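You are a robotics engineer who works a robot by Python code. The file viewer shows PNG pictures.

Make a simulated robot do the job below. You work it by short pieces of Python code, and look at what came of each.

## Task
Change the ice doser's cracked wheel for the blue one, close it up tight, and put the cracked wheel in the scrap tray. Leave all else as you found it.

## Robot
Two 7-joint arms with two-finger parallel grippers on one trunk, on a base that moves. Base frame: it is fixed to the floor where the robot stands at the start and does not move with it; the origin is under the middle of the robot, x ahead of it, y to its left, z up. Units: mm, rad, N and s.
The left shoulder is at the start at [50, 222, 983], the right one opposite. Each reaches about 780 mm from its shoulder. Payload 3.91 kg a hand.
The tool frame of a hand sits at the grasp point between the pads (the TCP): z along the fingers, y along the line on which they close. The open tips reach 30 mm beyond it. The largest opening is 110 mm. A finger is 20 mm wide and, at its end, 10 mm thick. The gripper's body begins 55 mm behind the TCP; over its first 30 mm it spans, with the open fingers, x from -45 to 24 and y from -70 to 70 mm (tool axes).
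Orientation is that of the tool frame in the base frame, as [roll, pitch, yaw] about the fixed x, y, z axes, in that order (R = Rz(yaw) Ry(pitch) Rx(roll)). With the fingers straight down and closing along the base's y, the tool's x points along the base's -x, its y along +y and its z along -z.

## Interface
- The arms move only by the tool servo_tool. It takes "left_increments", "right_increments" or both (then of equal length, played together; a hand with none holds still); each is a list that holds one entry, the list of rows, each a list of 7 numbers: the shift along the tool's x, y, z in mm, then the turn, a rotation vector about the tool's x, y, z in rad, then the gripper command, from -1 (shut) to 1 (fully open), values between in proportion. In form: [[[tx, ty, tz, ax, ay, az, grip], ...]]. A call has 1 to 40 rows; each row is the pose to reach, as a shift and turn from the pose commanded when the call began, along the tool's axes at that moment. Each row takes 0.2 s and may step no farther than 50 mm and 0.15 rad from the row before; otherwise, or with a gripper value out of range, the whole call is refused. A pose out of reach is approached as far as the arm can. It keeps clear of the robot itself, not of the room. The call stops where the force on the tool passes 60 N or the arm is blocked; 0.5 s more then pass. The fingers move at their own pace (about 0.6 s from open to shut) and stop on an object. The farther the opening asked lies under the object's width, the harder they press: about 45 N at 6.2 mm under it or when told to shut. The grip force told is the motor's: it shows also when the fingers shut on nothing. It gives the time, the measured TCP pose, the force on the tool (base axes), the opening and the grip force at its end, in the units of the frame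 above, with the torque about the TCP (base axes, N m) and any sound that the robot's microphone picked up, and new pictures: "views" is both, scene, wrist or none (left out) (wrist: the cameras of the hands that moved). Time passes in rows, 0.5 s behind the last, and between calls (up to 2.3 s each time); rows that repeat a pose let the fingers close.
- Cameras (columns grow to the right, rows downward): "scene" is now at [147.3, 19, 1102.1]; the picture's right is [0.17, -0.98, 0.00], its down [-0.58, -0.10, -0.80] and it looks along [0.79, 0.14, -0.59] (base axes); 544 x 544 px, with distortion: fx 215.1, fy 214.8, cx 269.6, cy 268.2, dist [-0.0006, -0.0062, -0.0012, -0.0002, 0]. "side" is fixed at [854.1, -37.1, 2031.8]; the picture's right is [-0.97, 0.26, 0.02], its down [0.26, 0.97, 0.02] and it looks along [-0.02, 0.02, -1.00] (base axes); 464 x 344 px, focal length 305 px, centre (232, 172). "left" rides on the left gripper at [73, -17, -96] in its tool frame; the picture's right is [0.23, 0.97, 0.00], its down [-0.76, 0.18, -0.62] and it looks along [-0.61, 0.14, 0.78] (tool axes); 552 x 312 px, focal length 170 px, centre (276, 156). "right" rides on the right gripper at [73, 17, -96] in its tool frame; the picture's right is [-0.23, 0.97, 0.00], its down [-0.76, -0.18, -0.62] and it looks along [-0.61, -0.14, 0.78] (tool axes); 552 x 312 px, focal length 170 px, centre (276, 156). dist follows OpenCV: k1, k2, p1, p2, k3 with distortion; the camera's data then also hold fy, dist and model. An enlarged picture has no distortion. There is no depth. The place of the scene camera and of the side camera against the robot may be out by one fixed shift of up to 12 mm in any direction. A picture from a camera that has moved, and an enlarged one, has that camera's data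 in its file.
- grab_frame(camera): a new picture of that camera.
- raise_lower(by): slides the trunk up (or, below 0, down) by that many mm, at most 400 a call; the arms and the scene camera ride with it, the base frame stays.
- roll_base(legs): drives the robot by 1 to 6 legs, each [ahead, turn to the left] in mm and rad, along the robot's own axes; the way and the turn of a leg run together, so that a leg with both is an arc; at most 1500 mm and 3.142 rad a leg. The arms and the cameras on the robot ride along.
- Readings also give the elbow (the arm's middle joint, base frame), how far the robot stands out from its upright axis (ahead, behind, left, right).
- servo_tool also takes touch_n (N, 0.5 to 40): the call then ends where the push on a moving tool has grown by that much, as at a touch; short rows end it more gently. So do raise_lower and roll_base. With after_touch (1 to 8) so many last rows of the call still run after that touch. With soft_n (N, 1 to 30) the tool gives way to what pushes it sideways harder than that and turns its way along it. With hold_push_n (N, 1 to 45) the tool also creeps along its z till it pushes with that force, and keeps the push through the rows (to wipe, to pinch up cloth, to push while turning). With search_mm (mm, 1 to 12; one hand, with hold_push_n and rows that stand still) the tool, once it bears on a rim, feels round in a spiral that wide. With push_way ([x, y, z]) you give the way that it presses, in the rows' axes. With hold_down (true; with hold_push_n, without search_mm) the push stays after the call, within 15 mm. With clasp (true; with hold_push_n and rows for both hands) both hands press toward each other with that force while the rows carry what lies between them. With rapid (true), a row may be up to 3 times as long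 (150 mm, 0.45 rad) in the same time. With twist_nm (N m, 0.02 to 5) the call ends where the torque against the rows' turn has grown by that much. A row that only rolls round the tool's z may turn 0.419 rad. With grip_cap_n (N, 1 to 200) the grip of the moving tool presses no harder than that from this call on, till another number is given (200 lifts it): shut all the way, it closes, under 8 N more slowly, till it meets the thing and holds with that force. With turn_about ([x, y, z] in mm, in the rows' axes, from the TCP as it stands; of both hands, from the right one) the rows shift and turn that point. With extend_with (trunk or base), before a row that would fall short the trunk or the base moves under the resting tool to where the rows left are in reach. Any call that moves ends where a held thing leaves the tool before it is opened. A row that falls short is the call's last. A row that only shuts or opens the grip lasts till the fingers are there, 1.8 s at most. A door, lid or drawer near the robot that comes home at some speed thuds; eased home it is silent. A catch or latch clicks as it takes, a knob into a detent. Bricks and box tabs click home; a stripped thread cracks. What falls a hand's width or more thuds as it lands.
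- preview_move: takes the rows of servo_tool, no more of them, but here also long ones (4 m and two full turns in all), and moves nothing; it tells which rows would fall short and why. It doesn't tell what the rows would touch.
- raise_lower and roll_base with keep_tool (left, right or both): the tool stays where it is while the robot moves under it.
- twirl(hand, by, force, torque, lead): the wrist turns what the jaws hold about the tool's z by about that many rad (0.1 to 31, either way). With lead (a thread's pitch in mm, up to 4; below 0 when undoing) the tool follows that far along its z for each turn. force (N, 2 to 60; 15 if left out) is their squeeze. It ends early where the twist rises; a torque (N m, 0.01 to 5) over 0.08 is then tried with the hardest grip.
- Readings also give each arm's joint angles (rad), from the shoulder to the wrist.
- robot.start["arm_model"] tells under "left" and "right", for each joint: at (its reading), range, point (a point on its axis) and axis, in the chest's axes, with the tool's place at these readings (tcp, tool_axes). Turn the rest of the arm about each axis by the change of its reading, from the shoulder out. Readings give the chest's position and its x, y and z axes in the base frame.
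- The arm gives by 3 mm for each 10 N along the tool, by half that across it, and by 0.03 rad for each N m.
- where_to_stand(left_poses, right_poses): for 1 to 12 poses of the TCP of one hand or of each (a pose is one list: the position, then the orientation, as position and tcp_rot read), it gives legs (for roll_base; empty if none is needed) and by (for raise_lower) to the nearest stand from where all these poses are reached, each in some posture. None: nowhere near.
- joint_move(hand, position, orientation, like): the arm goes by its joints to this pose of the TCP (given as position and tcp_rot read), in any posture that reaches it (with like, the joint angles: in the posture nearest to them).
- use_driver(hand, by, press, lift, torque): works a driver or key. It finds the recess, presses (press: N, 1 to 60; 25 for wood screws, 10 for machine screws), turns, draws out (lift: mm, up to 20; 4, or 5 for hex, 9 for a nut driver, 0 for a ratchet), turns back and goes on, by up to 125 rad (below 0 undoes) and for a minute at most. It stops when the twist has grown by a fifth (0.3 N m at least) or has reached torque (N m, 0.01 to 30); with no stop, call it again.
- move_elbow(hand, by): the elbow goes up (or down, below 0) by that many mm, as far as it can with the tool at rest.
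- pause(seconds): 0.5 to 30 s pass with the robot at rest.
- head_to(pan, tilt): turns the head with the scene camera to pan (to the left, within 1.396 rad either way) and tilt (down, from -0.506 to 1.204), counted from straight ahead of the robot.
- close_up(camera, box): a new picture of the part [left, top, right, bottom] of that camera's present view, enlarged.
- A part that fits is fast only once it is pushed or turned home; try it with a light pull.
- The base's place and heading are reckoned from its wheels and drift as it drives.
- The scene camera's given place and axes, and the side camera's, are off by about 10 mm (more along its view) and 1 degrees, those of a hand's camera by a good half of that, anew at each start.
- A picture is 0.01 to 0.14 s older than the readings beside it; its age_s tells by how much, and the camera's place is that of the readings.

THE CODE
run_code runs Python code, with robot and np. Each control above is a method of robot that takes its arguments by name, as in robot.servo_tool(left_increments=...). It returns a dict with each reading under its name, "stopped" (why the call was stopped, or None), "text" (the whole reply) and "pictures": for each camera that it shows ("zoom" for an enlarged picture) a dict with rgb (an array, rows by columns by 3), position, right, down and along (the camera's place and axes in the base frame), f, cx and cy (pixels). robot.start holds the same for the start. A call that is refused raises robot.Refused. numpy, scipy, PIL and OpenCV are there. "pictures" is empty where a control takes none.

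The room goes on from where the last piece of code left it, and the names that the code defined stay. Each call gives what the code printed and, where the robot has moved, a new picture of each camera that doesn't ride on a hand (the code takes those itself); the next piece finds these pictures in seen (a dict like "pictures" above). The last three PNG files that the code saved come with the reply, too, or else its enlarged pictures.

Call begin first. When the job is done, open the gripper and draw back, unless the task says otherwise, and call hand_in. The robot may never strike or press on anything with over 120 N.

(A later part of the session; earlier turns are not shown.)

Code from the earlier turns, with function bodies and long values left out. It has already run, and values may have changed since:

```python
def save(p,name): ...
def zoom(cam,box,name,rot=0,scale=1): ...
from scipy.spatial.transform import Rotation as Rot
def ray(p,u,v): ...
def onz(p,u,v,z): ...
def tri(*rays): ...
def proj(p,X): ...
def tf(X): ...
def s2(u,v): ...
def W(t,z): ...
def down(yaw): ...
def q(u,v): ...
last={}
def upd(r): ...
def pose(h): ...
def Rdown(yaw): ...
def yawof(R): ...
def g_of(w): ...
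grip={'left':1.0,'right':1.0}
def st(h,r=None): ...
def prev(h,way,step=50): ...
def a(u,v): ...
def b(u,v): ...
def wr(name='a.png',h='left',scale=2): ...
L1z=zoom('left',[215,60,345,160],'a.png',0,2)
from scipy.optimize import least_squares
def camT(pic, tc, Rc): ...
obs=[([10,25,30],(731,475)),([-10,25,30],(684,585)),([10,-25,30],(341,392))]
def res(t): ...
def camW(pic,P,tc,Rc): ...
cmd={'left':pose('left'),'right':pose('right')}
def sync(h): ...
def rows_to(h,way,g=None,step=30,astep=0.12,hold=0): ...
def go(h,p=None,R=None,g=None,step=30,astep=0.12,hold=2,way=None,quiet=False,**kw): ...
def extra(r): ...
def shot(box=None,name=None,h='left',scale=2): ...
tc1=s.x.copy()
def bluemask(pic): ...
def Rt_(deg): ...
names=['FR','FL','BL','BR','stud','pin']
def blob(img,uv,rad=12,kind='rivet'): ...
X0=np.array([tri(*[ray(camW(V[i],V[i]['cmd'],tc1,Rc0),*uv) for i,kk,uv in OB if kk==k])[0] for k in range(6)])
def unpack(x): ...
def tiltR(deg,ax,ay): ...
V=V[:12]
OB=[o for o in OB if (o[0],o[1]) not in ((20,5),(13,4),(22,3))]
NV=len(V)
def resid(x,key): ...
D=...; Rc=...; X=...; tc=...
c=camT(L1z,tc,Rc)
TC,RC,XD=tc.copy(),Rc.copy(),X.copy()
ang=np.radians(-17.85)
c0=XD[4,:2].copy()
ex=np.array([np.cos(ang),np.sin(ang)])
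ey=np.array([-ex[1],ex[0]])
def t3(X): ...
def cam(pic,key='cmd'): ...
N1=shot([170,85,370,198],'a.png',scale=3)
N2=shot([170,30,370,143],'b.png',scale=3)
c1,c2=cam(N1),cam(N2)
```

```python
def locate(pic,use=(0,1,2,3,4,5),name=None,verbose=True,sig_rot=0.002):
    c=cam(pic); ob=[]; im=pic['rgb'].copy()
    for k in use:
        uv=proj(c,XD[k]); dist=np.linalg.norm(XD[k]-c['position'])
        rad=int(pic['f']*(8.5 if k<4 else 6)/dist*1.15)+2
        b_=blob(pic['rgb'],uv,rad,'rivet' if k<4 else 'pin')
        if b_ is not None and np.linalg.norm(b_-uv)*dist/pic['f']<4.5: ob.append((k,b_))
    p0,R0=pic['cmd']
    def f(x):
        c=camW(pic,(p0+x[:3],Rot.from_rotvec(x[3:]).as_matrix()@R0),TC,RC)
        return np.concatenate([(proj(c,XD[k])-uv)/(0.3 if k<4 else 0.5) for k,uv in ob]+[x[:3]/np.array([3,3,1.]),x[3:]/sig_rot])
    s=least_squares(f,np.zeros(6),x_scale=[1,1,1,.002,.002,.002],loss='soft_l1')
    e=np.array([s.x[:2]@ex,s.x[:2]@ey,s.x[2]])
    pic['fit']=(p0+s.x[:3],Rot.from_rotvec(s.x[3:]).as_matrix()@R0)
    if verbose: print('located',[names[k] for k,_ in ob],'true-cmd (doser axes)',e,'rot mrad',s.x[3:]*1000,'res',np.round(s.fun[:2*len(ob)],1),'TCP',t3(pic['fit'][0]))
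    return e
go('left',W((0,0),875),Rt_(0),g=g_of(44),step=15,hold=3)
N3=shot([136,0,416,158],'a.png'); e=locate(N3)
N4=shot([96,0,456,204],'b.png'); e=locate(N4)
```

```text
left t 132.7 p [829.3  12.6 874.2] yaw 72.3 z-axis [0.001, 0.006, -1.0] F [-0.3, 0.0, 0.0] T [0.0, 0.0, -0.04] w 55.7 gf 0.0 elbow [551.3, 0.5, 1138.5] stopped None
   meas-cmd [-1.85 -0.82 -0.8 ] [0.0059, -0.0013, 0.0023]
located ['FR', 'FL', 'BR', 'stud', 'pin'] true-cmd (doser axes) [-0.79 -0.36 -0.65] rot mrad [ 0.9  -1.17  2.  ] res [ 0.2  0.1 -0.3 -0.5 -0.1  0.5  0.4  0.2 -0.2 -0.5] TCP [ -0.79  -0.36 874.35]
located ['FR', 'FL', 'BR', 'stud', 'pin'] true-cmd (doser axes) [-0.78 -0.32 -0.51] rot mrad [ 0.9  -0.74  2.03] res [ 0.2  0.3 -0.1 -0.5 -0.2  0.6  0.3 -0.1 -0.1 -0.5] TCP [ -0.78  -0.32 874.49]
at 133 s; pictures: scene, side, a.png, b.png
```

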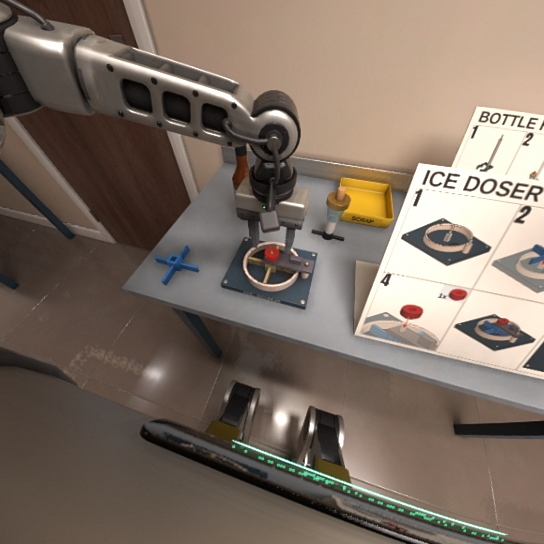

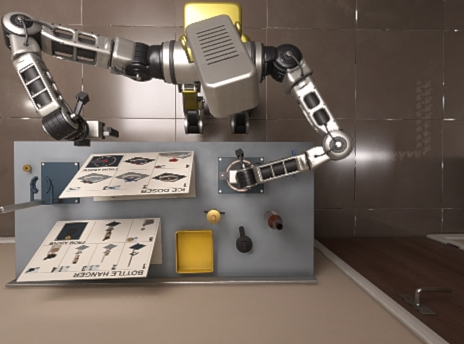

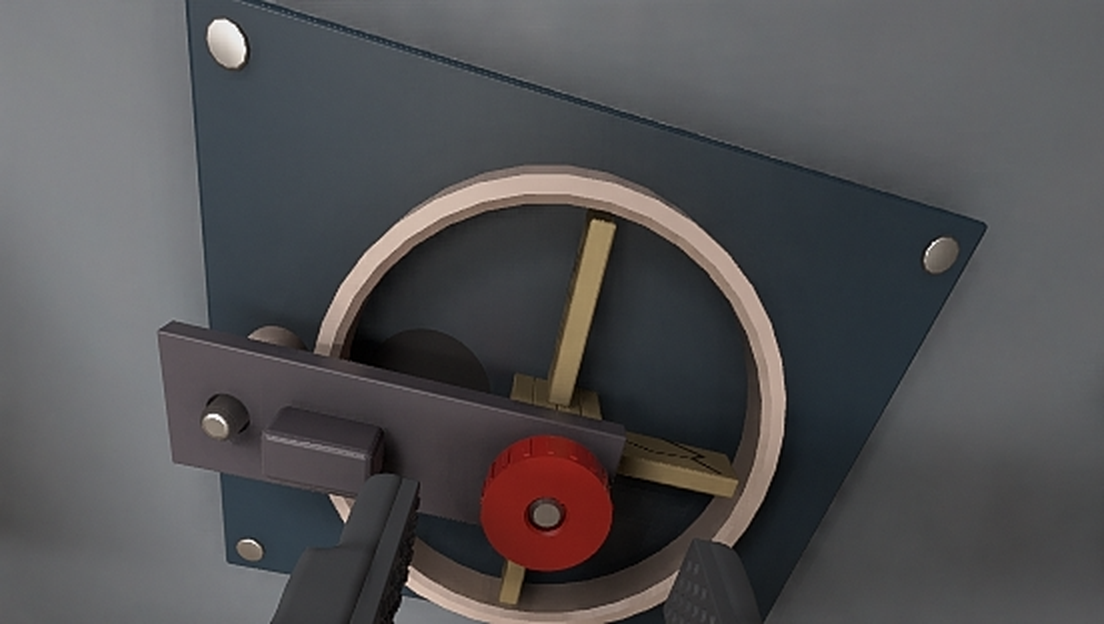

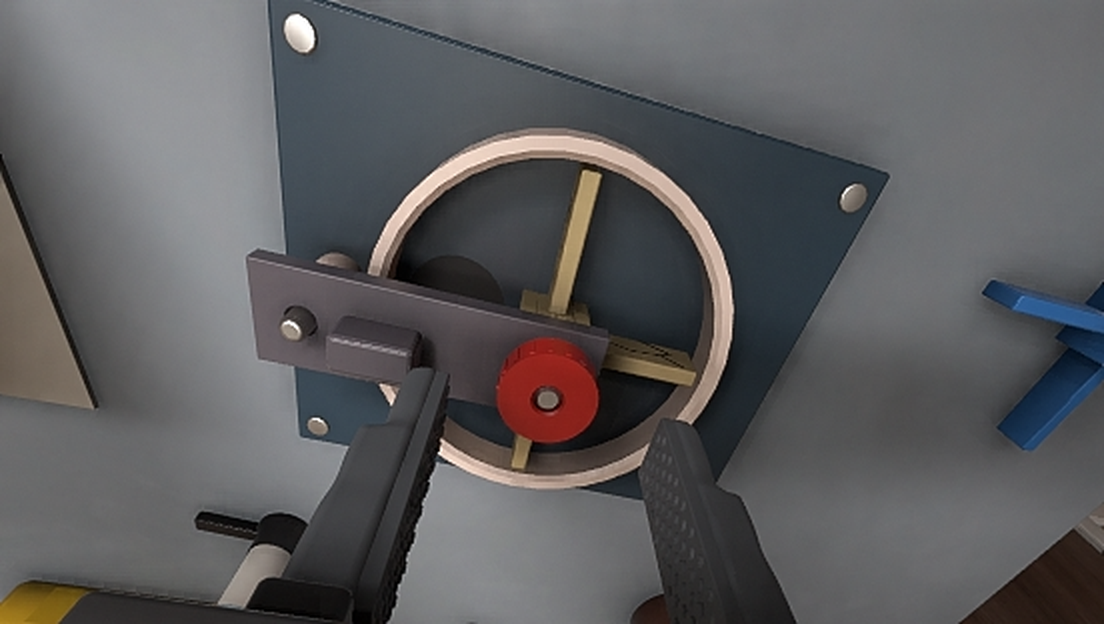

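```python
def Wp(x,y,z): return np.array(W((x,y),z))
def touch(h,z,n=2.5,step=1.5,**kw):
    """feel down; keeps the tracked x,y and orientation"""
    p,R=cmd[h]
    r=go(h,[p[0],p[1],z],R,step=step,hold=0,touch_n=n,**kw)
    if r['stopped']:
        cmd[h]=(np.array([p[0],p[1],pose(h)[0][2]]),R)
    return r
go('left',Wp(0.8,0.4,852),Rt_(0),g=g_of(42),step=8,hold=3)
N4=shot([96,0,456,204],'a.png'); e=locate(N4)
r=touch('left',838)
N5=shot([96,0,456,204],'b.png'); e=locate(N5)
```

```text
left t 134.2 p [831.7  13.  851.4] yaw 72.3 z-axis [0.001, 0.006, -1.0] F [-0.8, 0.0, 1.2] T [0.02, 0.01, 0.0] w 41.7 gf 0.1 elbow [553.9, 4.6, 1126.5] stopped None
   meas-cmd [-0.33 -0.55 -0.6 ] [0.0059, -0.0013, 0.0023]
located ['FL', 'BR', 'stud', 'pin'] true-cmd (doser axes) [-0.45 -0.33 -0.02] rot mrad [ 0.32 -1.05  1.61] res [-0.3 -0.5  0.1  0.5  0.4  0.9 -0.  -0.6] TCP [  0.35   0.07 851.98]
  (resynced)
left t 136.3 p [831.8  13.8 843.7] yaw 72.3 z-axis [0.001, 0.006, -1.0] F [0.1, -0.9, 0.7] T [-0.04, -0.02, -0.02] w 41.7 gf 0.0 elbow [556.4, 1.7, 1119.5] stopped stopped in row 8 (left hand): the force on the tool changed by as much as was asked; the commanded pose now lies on the row's line, as far along as the tool got
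   meas-cmd [-0.23  0.25  5.7 ] [0.0059, -0.0013, 0.0023]
  | stopped in row 8 (left hand): the force on the tool changed by as much as was asked; the commanded pose now lies on the row's line, as far along as the tool got
located ['FL', 'BR', 'stud', 'pin'] true-cmd (doser axes) [-0.28  0.54  0.57] rot mrad [ 0.3  -1.43  2.27] res [-0.3 -0.5  0.2  0.5  0.6  1.1 -0.2 -0.5] TCP [  0.52   0.94 844.27]
at 136 s; pictures: scene, side, a.png, b.png
```

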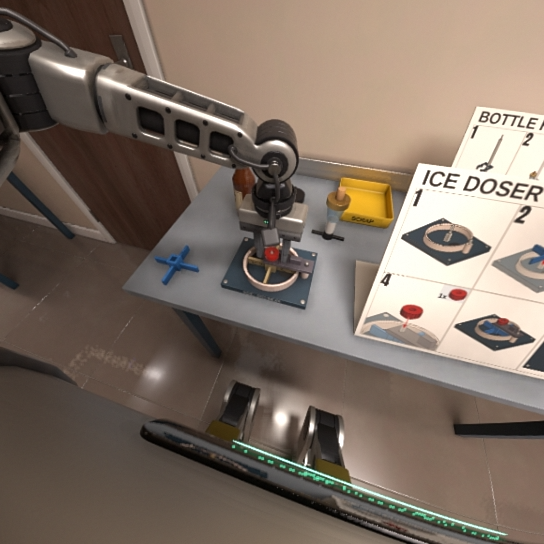

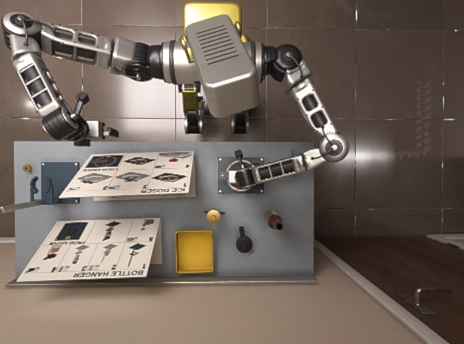

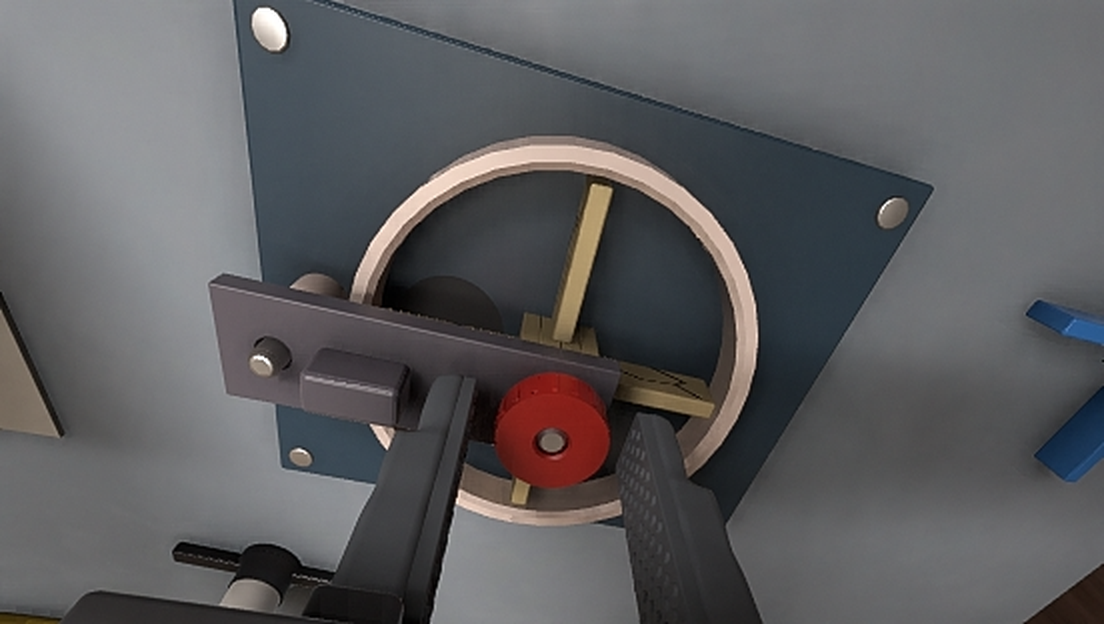

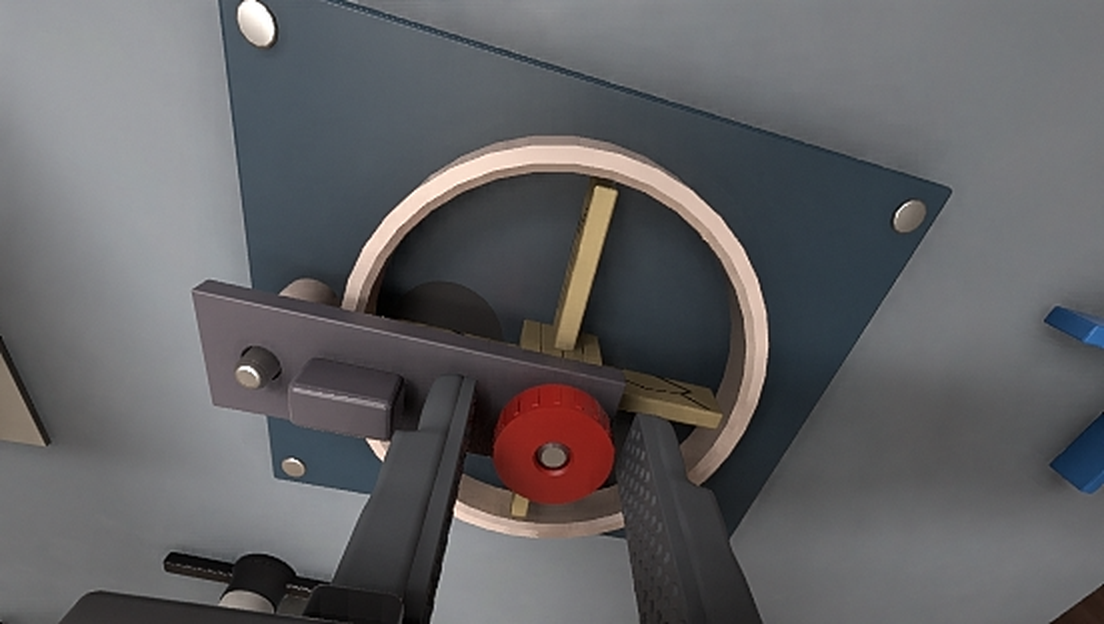

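```python
go('left',Wp(0.4,-0.2,845.5),Rt_(0),step=2,hold=2)
go('left',g=-1,hold=5,grip_cap_n=45)
N5=shot([96,0,456,204],'a.png'); e=locate(N5)
for d in (5,15,30):
    r=go('left',None,Rt_(d),astep=0.04,hold=2,twist_nm=1.2)
    if r['stopped']:break
N6=shot([96,0,456,204],'b.png'); e=locate(N6)
```

```text
left t 136.9 p [830.3  11.  845.5] yaw 72.3 z-axis [0.001, 0.006, -1.0] F [1.0, -0.1, -0.2] T [-0.02, -0.02, 0.02] w 41.7 gf 0.2 elbow [554.6, 2.1, 1121.8] stopped None
   meas-cmd [-1.17 -2.11  0.  ] [0.0059, -0.0013, 0.0023]
left t 138.5 p [830.4  10.9 845.5] yaw 72.3 z-axis [0.001, 0.006, -1.0] F [-0.1, 0.1, 0.5] T [0.0, 0.02, 0.03] w 28.1 gf 44.7 elbow [554.6, 2.1, 1121.8] stopped None
   meas-cmd [-1.07 -2.21  0.  ] [0.0059, -0.0013, 0.0023]
located ['FL', 'BL', 'BR', 'stud', 'pin'] true-cmd (doser axes) [-0.46 -0.08  0.87] rot mrad [ 0.36 -0.89  1.75] res [-0.2 -0.8 -0.4  0.3  0.2  0.5  0.3  1.   0.1 -0.5] TCP [ -0.06  -0.28 846.37]
left t 139.6 p [830.5  10.9 845.5] yaw 76.4 z-axis [0.0, 0.004, -1.0] F [-1.0, 0.5, 2.7] T [-0.02, 0.03, -0.33] w 28.1 gf 45.2 elbow [555.8, 1.4, 1122.7] stopped None
   meas-cmd [-0.97 -2.21  0.  ] [0.004, -0.0003, -0.0139]
left t 141.1 p [830.5  10.9 845.5] yaw 86.8 z-axis [-0.0, 0.005, -1.0] F [-1.1, 0.5, 2.7] T [-0.01, 0.03, -0.21] w 28.1 gf 45.5 elbow [555.8, 1.4, 1122.7] stopped None
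   meas-cmd [-0.97 -2.21  0.  ] [0.005, 0.0001, -0.0065]
left t 143.0 p [830.7  10.9 845.6] yaw 102.2 z-axis [-0.001, 0.006, -1.0] F [0.2, 0.5, 2.8] T [0.02, -0.02, -0.02] w 28.1 gf 45.0 elbow [554.5, 4.5, 1118.0] stopped None
   meas-cmd [-0.77 -2.21  0.1 ] [0.006, 0.0007, 0.0017]
located ['FL', 'BL', 'BR', 'stud', 'pin'] true-cmd (doser axes) [-0.29 -0.09  1.04] rot mrad [0.4  0.01 0.74] res [-0.2 -0.4  0.3  0.3  0.2  0.1  0.   1.1 -0.2 -0.5] TCP [  0.11  -0.29 846.54]
at 143 s; pictures: scene, side, a.png, b.png
```

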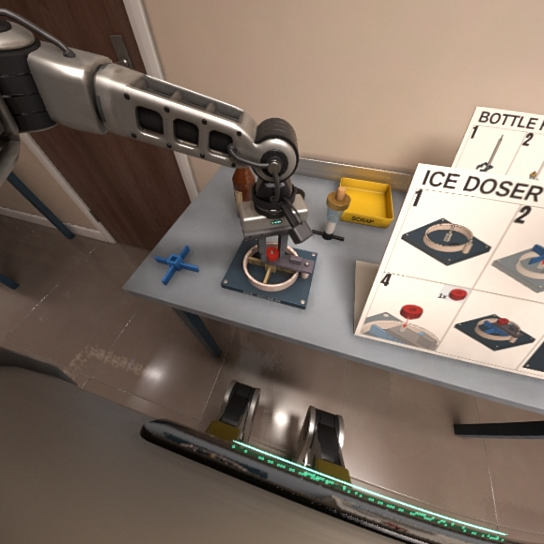

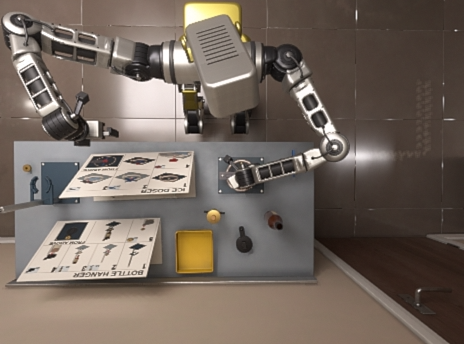

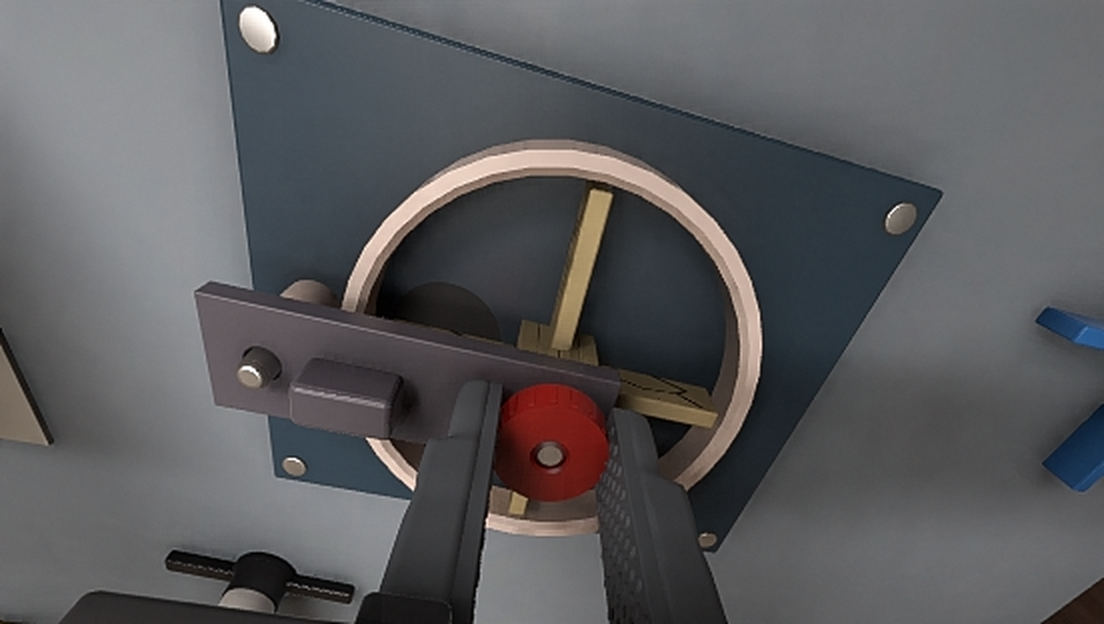

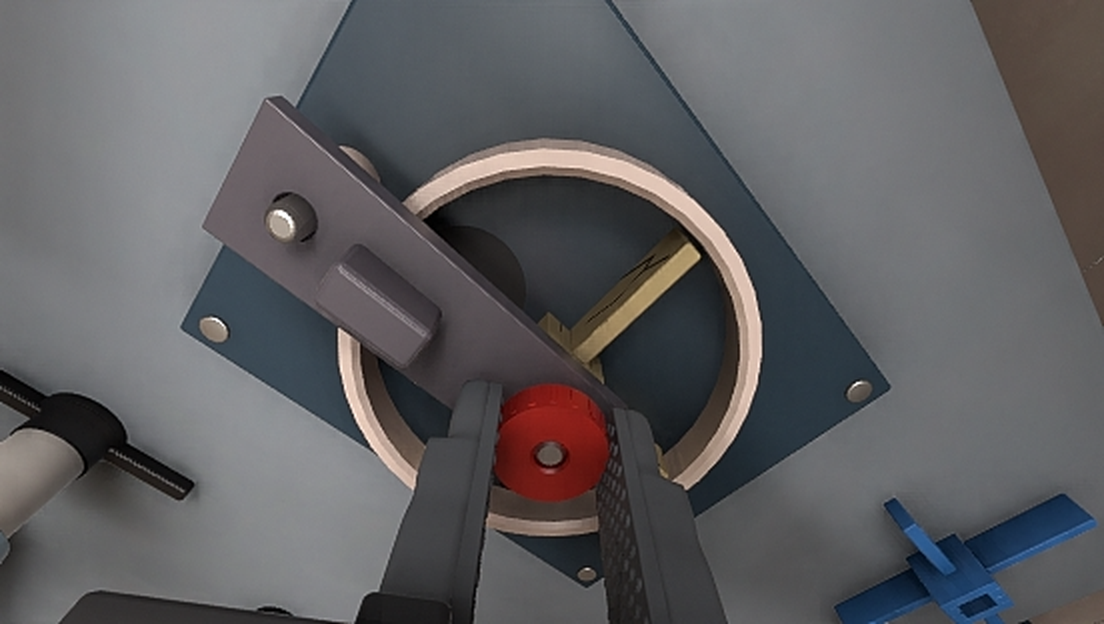

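```python
r=upd(robot.twirl(hand='left',by=-6.28,force=15,lead=-1.25)); st('left'); extra(r); print(last['left_joint angles'])
sync('left'); grip['left']=g_of(last['left_gripper_width'])
N7=shot([96,0,456,204],'a.png'); e=locate(N7)
zoom('scene',[250,225,320,295],'c.png',0,1.5)
```

```text
left t 165.0 p [831.7  13.1 847.2] yaw -77.7 z-axis [-0.003, -0.002, -1.0] F [0.9, -0.4, -0.2] T [-0.01, -0.03, -0.02] w 44.5 gf 0.0 elbow [547.1, 2.9, 1077.0] stopped None
  | fingers rolled: -6.283
  | strokes: 3
[1.531, 0.595, -1.707, 1.88, -1.649, 1.433, 1.819]
located ['FR', 'FL', 'BR', 'stud'] true-cmd (doser axes) [-0.45  0.23  0.76] rot mrad [ 0.13 -0.68 -0.48] res [-0.2  0.2  0.1 -0.2  0.2 -0.  -0.2  0.2] TCP [  0.17   0.09 847.96]
at 165 s; pictures: scene, side, a.png, c.png
```

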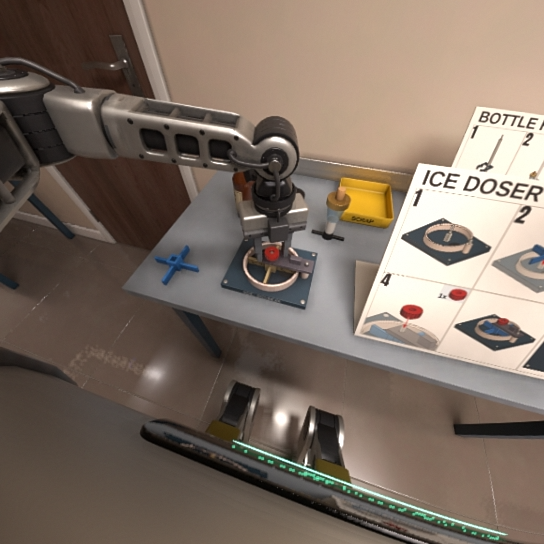

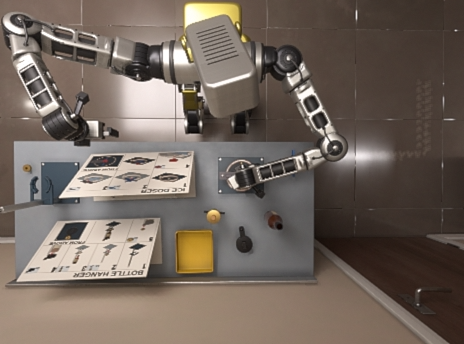

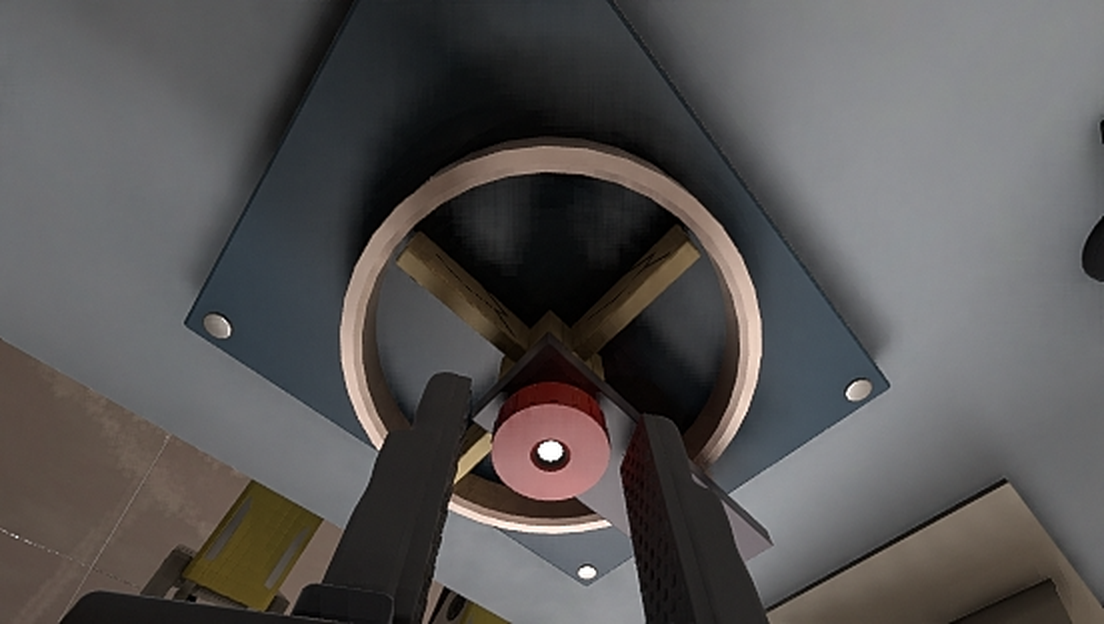

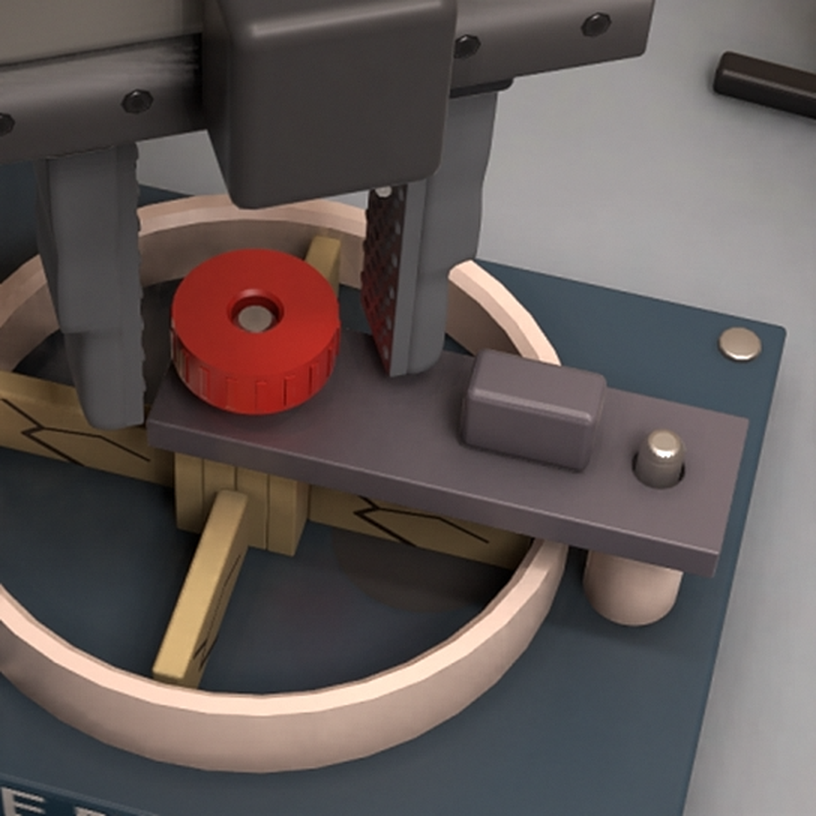

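```python
turned=-6.283-0.52
def tw(by,**kw):
    global turned
    r=upd(robot.twirl(hand='left',by=by,**kw)); st('left'); extra(r); print(last['left_joint angles'])
    import re
    m=re.search(r'fingers rolled: (-?[\d.]+)',r['text'])
    if m: turned+=float(m.group(1))
    sync('left'); grip['left']=g_of(last['left_gripper_width']) if last['left_gripper_force']<3 else -1
    print('turned',turned/6.283); return r
r=tw(-18.85,force=15,lead=-1.25)
N7=shot([96,0,456,204],'a.png'); e=locate(N7)
zoom('scene',[250,225,320,295],'c.png',0,1.5)
```

```text
left t 234.4 p [832.1  10.3 850.8] yaw -27.6 z-axis [0.011, -0.002, -1.0] F [-0.7, 0.1, -0.4] T [-0.01, -0.02, 0.04] w 44.5 gf 0.0 elbow [543.6, -14.7, 991.7] stopped None
  | fingers rolled: -16.581
  | strokes: 6
[1.141, 0.571, -1.232, 1.887, -1.881, 1.756, 2.627]
turned -3.721788954321184
located [] true-cmd (doser axes) [0. 0. 0.] rot mrad [0. 0. 0.] res [] TCP [  1.86  -2.68 850.8 ]
at 234 s; pictures: scene, side, a.png, c.png
```

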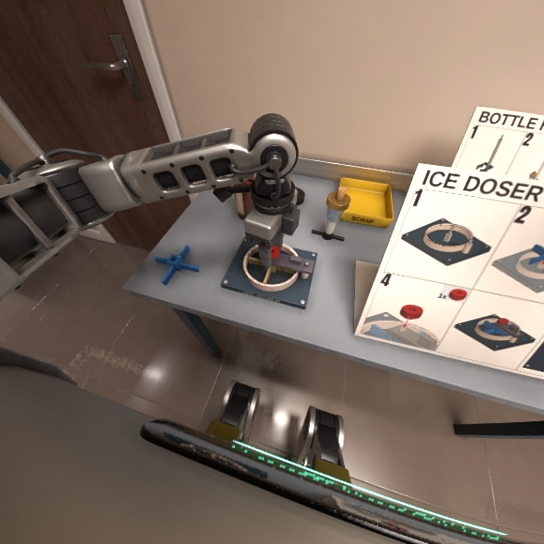

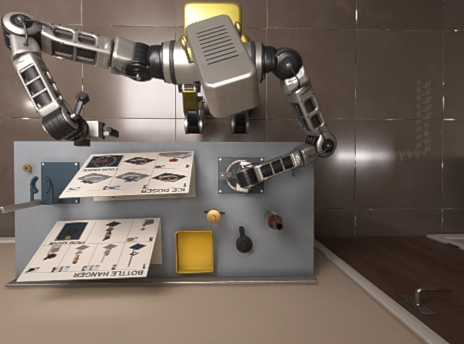

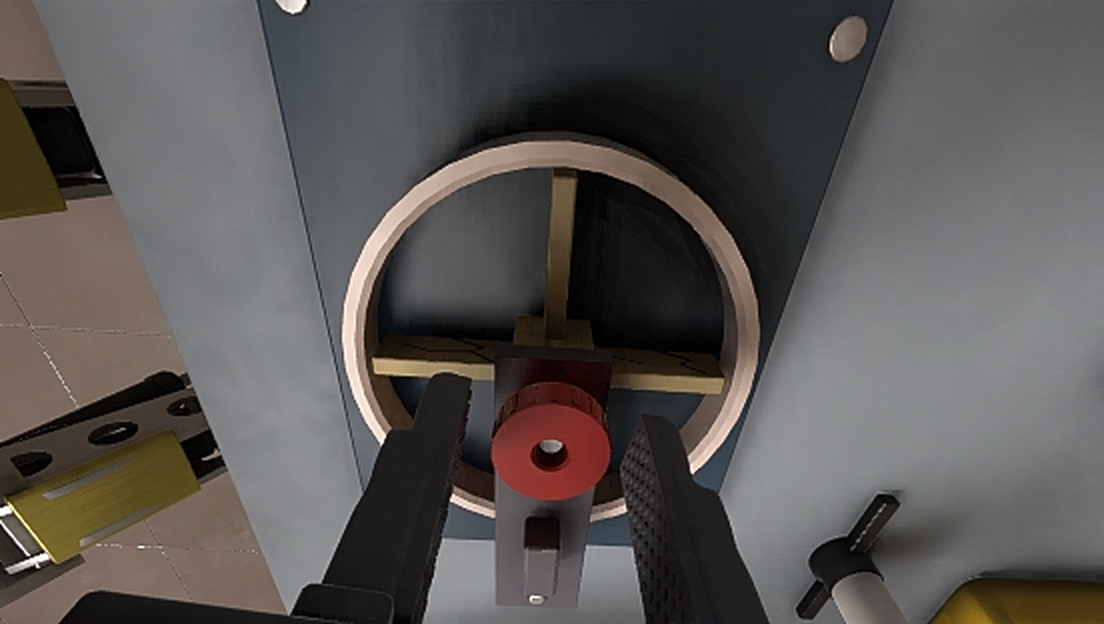

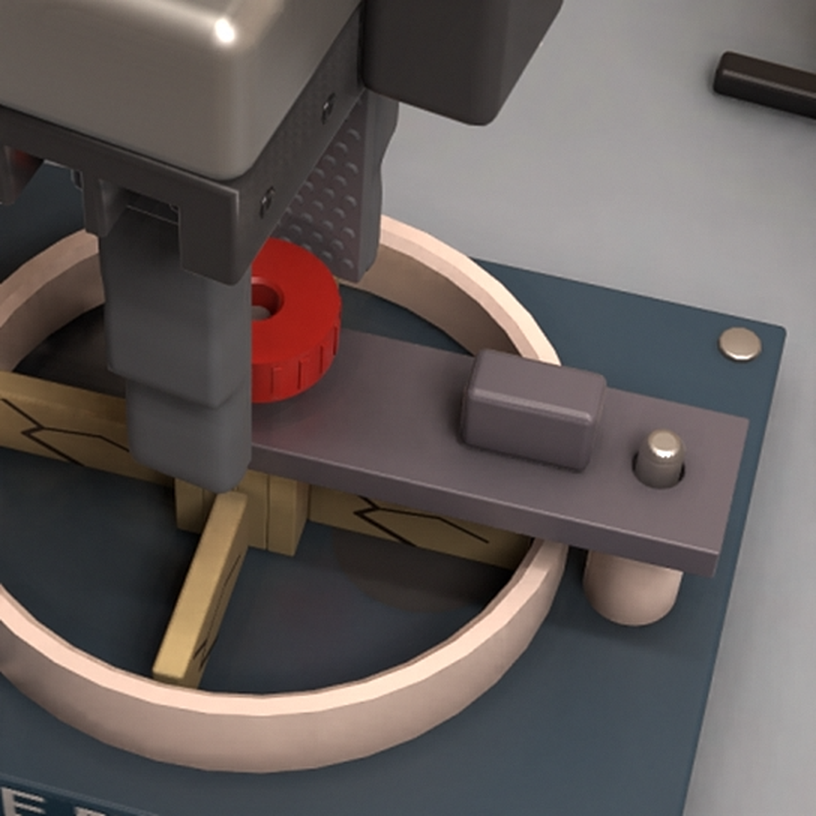

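```python
print(r['text'][-400:])
def elbow_up(target=1130):
    dz=target-last['left_elbow'][2]
    if dz>25:
        keep=cmd['left']; r=upd(robot.move_elbow(hand='left',by=float(dz))); st('left'); extra(r)
elbow_up()
N7=shot([96,0,456,204],'b.png')
r=tw(-15.7,force=15,lead=-1.25)
N7=shot([96,0,456,204],'a.png'); e=locate(N7)
zoom('scene',[250,225,320,295],'c.png',0,1.5)
```

```text
: [0.4, 1.993, 0.117, 2.112, -0.944, 1.792, -2.59]
right_elbow: [1279.2, -535.9, 1213.5]
trunk travel left (down, up): [-335.0, 148.0]
robot x, y, heading: [805.9, -404.4, 1.261]
stands out: [463.0, 293.0, 433.0, 566.0]
chest position: [807.9, -404.0, 1093.0]
chest axes: [[0.3069, 0.9517, 0.0], [-0.9517, 0.3069, 0.0], [0.0, 0.0, 1.0]]
head pan, tilt: [0.3, 0.949]
fingers rolled: -16.581
strokes: 6
left t 236.1 p [832.   10.2 850.6] yaw -27.4 z-axis [0.013, -0.006, -1.0] F [-0.6, -0.3, -1.3] T [0.02, -0.01, 0.0] w 44.5 gf 0.1 elbow [557.2, 1.9, 1133.1] stopped None
left t 252.6 p [830.3  13.  856.3] yaw -17.5 z-axis [0.015, -0.006, -1.0] F [0.4, -1.5, -0.6] T [0.01, -0.01, 0.01] w 28.5 gf 12.5 elbow [542.7, 1.5, 1097.6] stopped it has come off its thread and is still held
  | fingers rolled: -3.316
  | strokes: 2
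  | stopped: it has come off its thread and is still held
[1.595, 0.604, -1.765, 1.89, -1.602, 1.381, 2.866]
turned -4.249562310997931
located ['FR', 'BL', 'BR', 'pin'] true-cmd (doser axes) [-0.19  1.04  0.52] rot mrad [-0.82  1.07  0.13] res [ 0.3  0.7  0.3 -0.1 -9.2 -4.2  0.3  1. ] TCP [ -0.87   0.38 856.82]
at 253 s; pictures: scene, side, b.png, a.png, c.png
```

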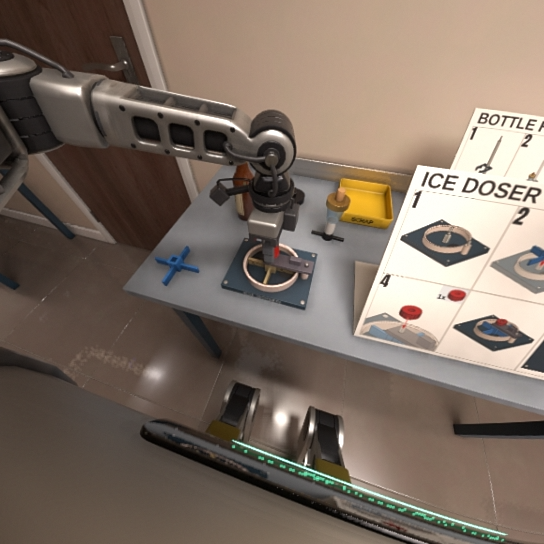

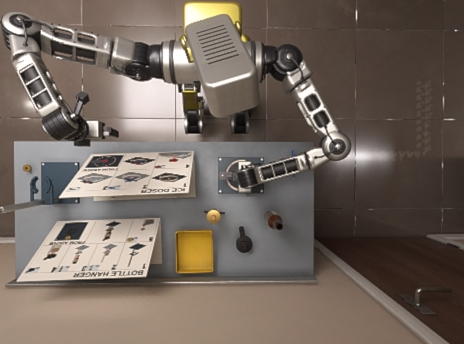

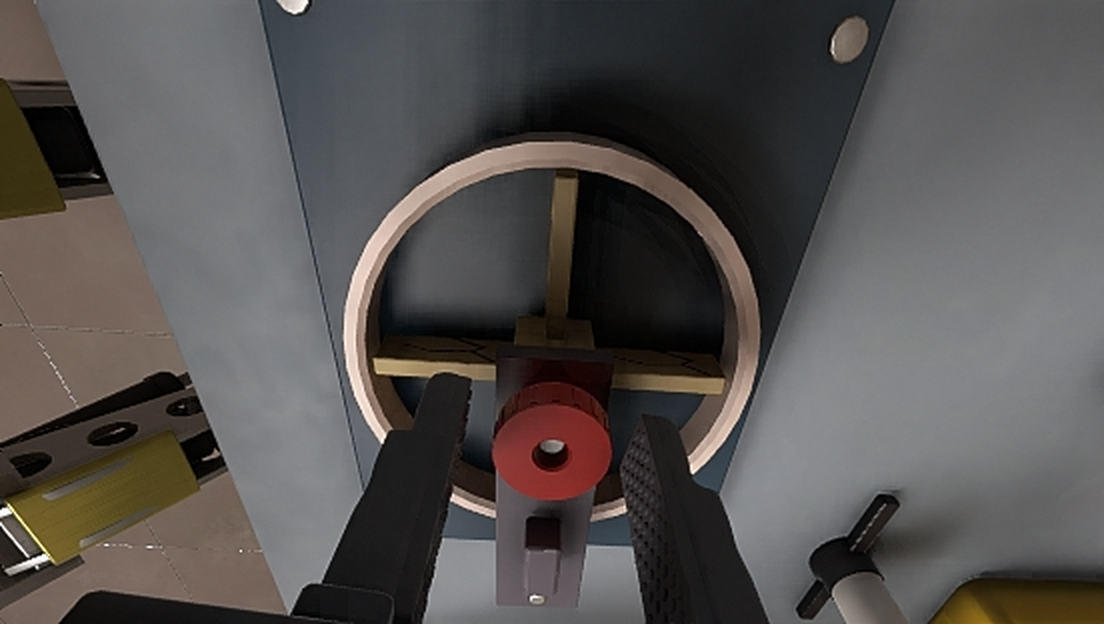

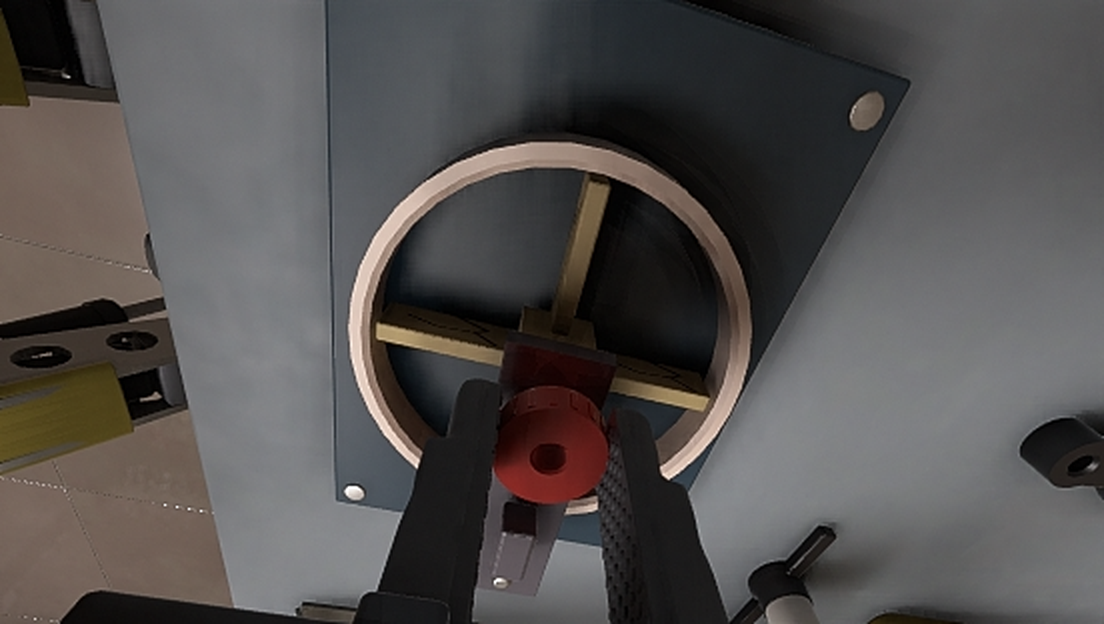

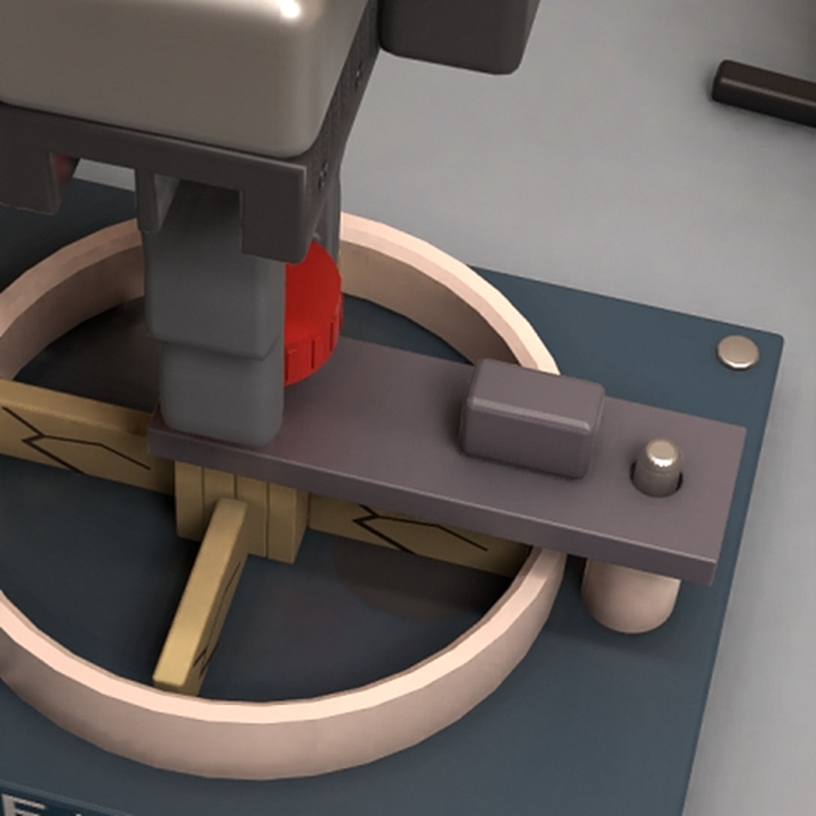

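```python
p,R=cmd['left']
go('left',p+[0,0,30],R,g=-1,step=5,grip_cap_n=25)
go('left',way=[(Wp(0,-10,895),Rt_(270)),(None,Rt_(180)),(None,Rt_(90))],astep=0.14)
go('left',None,Rt_(0),astep=0.14,hold=3); print(last['left_joint angles'])
N8=shot([96,0,456,204],'a.png'); e=locate(N8,use=(0,1,2,3))
NutHeld=shot([226,100,326,157],'b.png')
zoom('scene',[250,205,320,295],'c.png',0,1.5)
```

```text
left t 254.2 p [830.2  12.4 886.6] yaw -17.5 z-axis [0.016, -0.005, -1.0] F [0.0, -0.6, -0.3] T [-0.03, 0.0, 0.0] w 28.4 gf 22.1 elbow [541.1, -0.7, 1107.4] stopped None
   meas-cmd [-0.1 -0.6  0.3] [0.0018, -0.0016, 0.0]
left t 259.7 p [827.2   3.5 895.1] yaw 162.1 z-axis [-0.004, 0.002, -1.0] F [-0.7, -0.1, 0.4] T [-0.02, 0.0, 0.0] w 28.4 gf 21.2 elbow [541.1, -0.7, 1107.4] stopped None
   meas-cmd [-0.89 -0.4   0.1 ] [0.0018, 0.0036, -0.0005]
left t 262.8 p [826.7   3.9 895.4] yaw 72.2 z-axis [0.001, 0.002, -1.0] F [-0.4, -0.1, -0.3] T [0.0, 0.01, -0.02] w 28.4 gf 21.4 elbow [538.9, 2.9, 1106.1] stopped None
   meas-cmd [-1.39  0.    0.4 ] [0.0017, -0.0012, 0.0013]
[1.606, 0.618, -1.667, 1.939, -1.573, 1.491, -1.819]
located ['FR', 'FL', 'BR'] true-cmd (doser axes) [-0.67  0.72  0.12] rot mrad [ 0.02 -0.26  2.93] res [-0.2  0.1 -0.  -0.3  0.3  0.3] TCP [ -0.67  -9.28 895.12]
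at 263 s; pictures: scene, side, a.png, b.png, c.png
```

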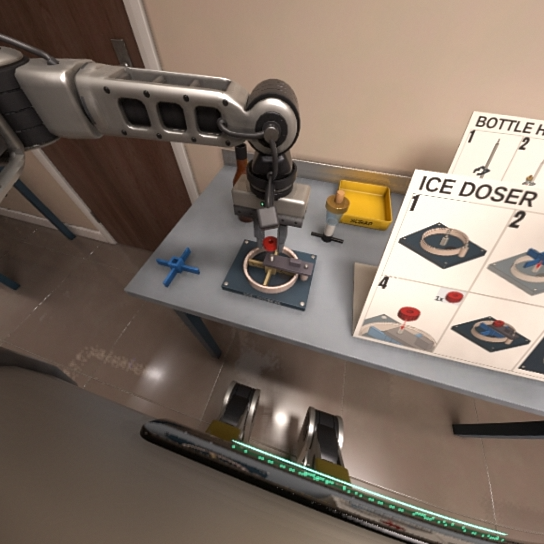

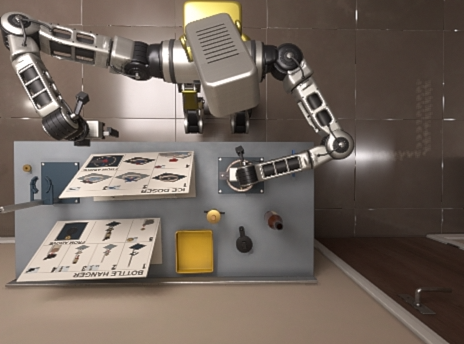

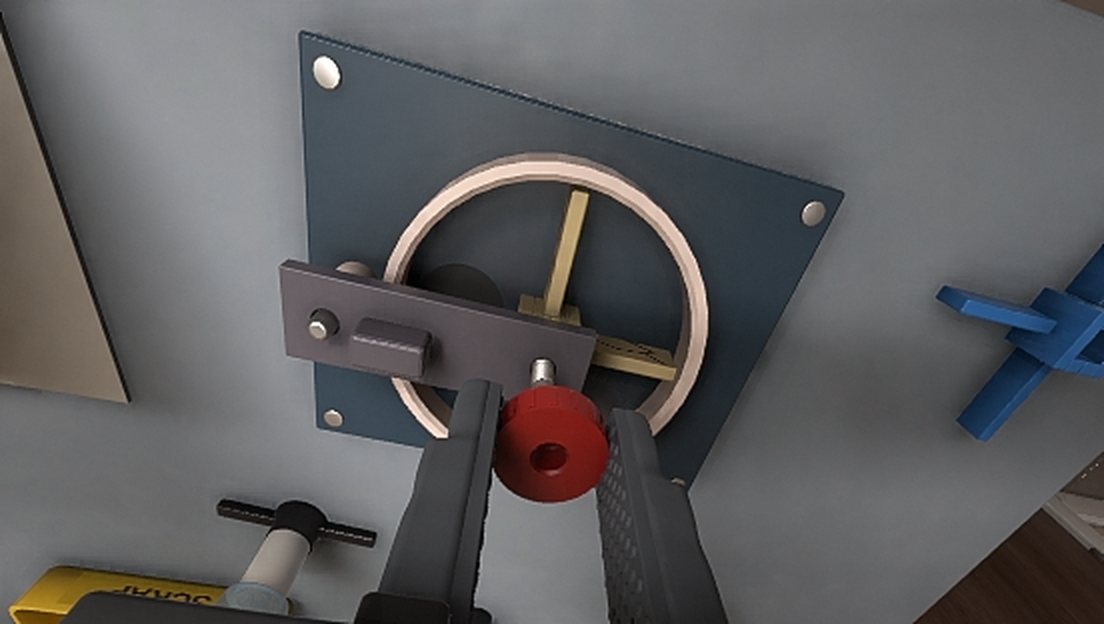

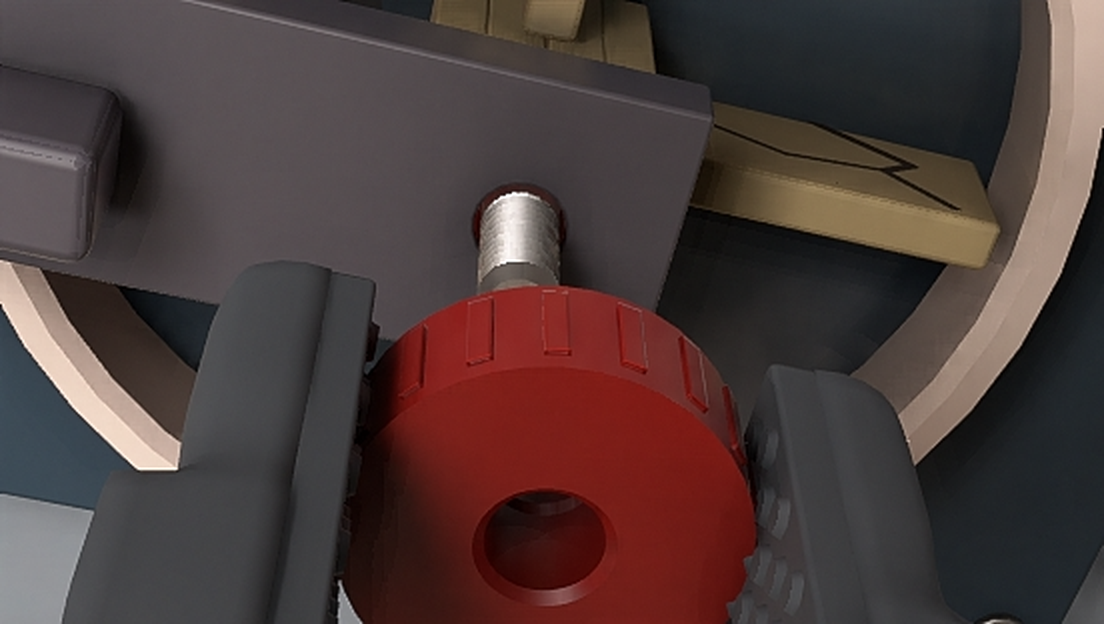

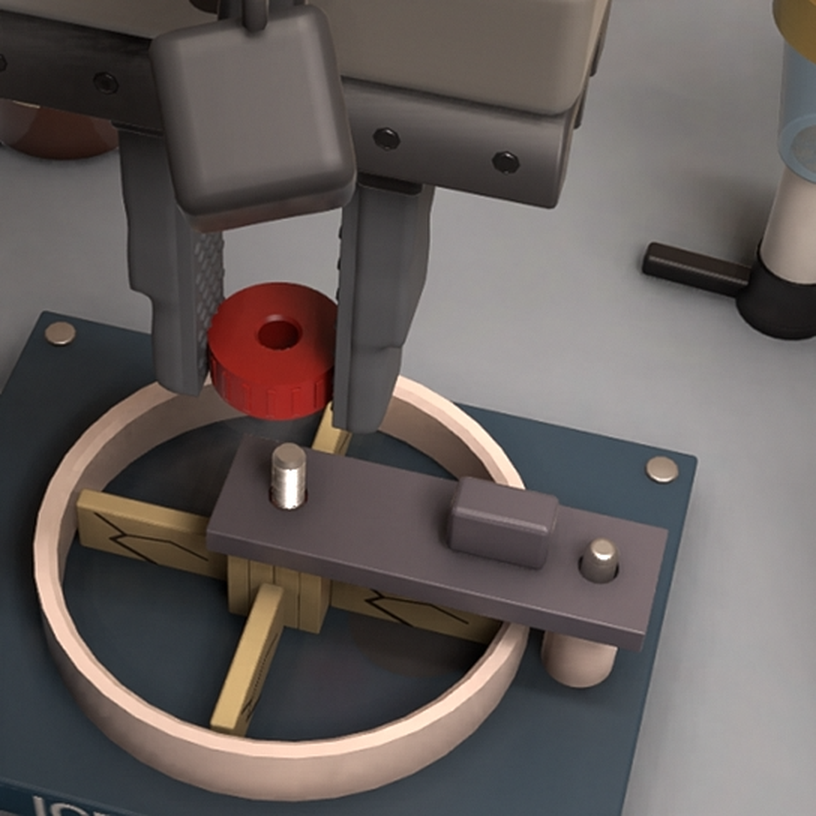

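```python
go('left',way=[(Wp(-150,45,880),Rt_(0)),(Wp(-150,45,802),Rt_(0))],step=20,hold=1)
r=touch('left',784,n=2,step=1)
NUTZ=cmd['left'][0][2]
A1=shot([226,100,326,157],'a.png')
go('left',g=g_of(44),hold=4)
A2=shot([226,100,326,157],'b.png')
go('left',Wp(-150,45,880),Rt_(0),step=15)
wr('c.png')
```

```text
left t 265.9 p [700.7 101.2 802.6] yaw 72.2 z-axis [-0.002, 0.0, -1.0] F [0.2, -1.1, -1.6] T [0.01, 0.01, 0.02] w 28.4 gf 21.6 elbow [457.4, -32.0, 1071.0] stopped None
   meas-cmd [-1.47 -1.03  0.6 ] [0.0005, 0.0015, 0.0013]
  (resynced)
left t 269.2 p [700.8 102.5 792.3] yaw 72.2 z-axis [0.001, 0.002, -1.0] F [0.4, -0.5, 1.5] T [0.0, 0.0, 0.0] w 28.4 gf 21.2 elbow [462.3, -34.6, 1064.1] stopped stopped in row 14 (left hand): the force on the tool changed by as much as was asked; the commanded pose now lies on the row's line, as far along as the tool got
   meas-cmd [-1.37  0.27  8.3 ] [0.0017, -0.0012, 0.0013]
  | stopped in row 14 (left hand): the force on the tool changed by as much as was asked; the commanded pose now lies on the row's line, as far along as the tool got
left t 270.5 p [700.8 102.5 792.3] yaw 72.2 z-axis [0.001, 0.002, -1.0] F [-1.0, 0.1, 0.8] T [-0.01, 0.02, 0.0] w 44.4 gf 0.0 elbow [462.3, -34.6, 1064.1] stopped None
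   meas-cmd [-1.37  0.27  0.  ] [0.0017, -0.0012, 0.0013]
left t 272.2 p [701.2 102.1 879.8] yaw 72.2 z-axis [0.001, 0.002, -1.0] F [0.7, 0.9, 0.5] T [0.0, 0.01, -0.03] w 44.4 gf 0.0 elbow [448.9, -36.7, 1098.1] stopped None
   meas-cmd [-0.97 -0.13 -0.2 ] [0.0017, -0.0012, 0.0013]
at 272 s; pictures: scene, side, a.png, b.png, c.png
```

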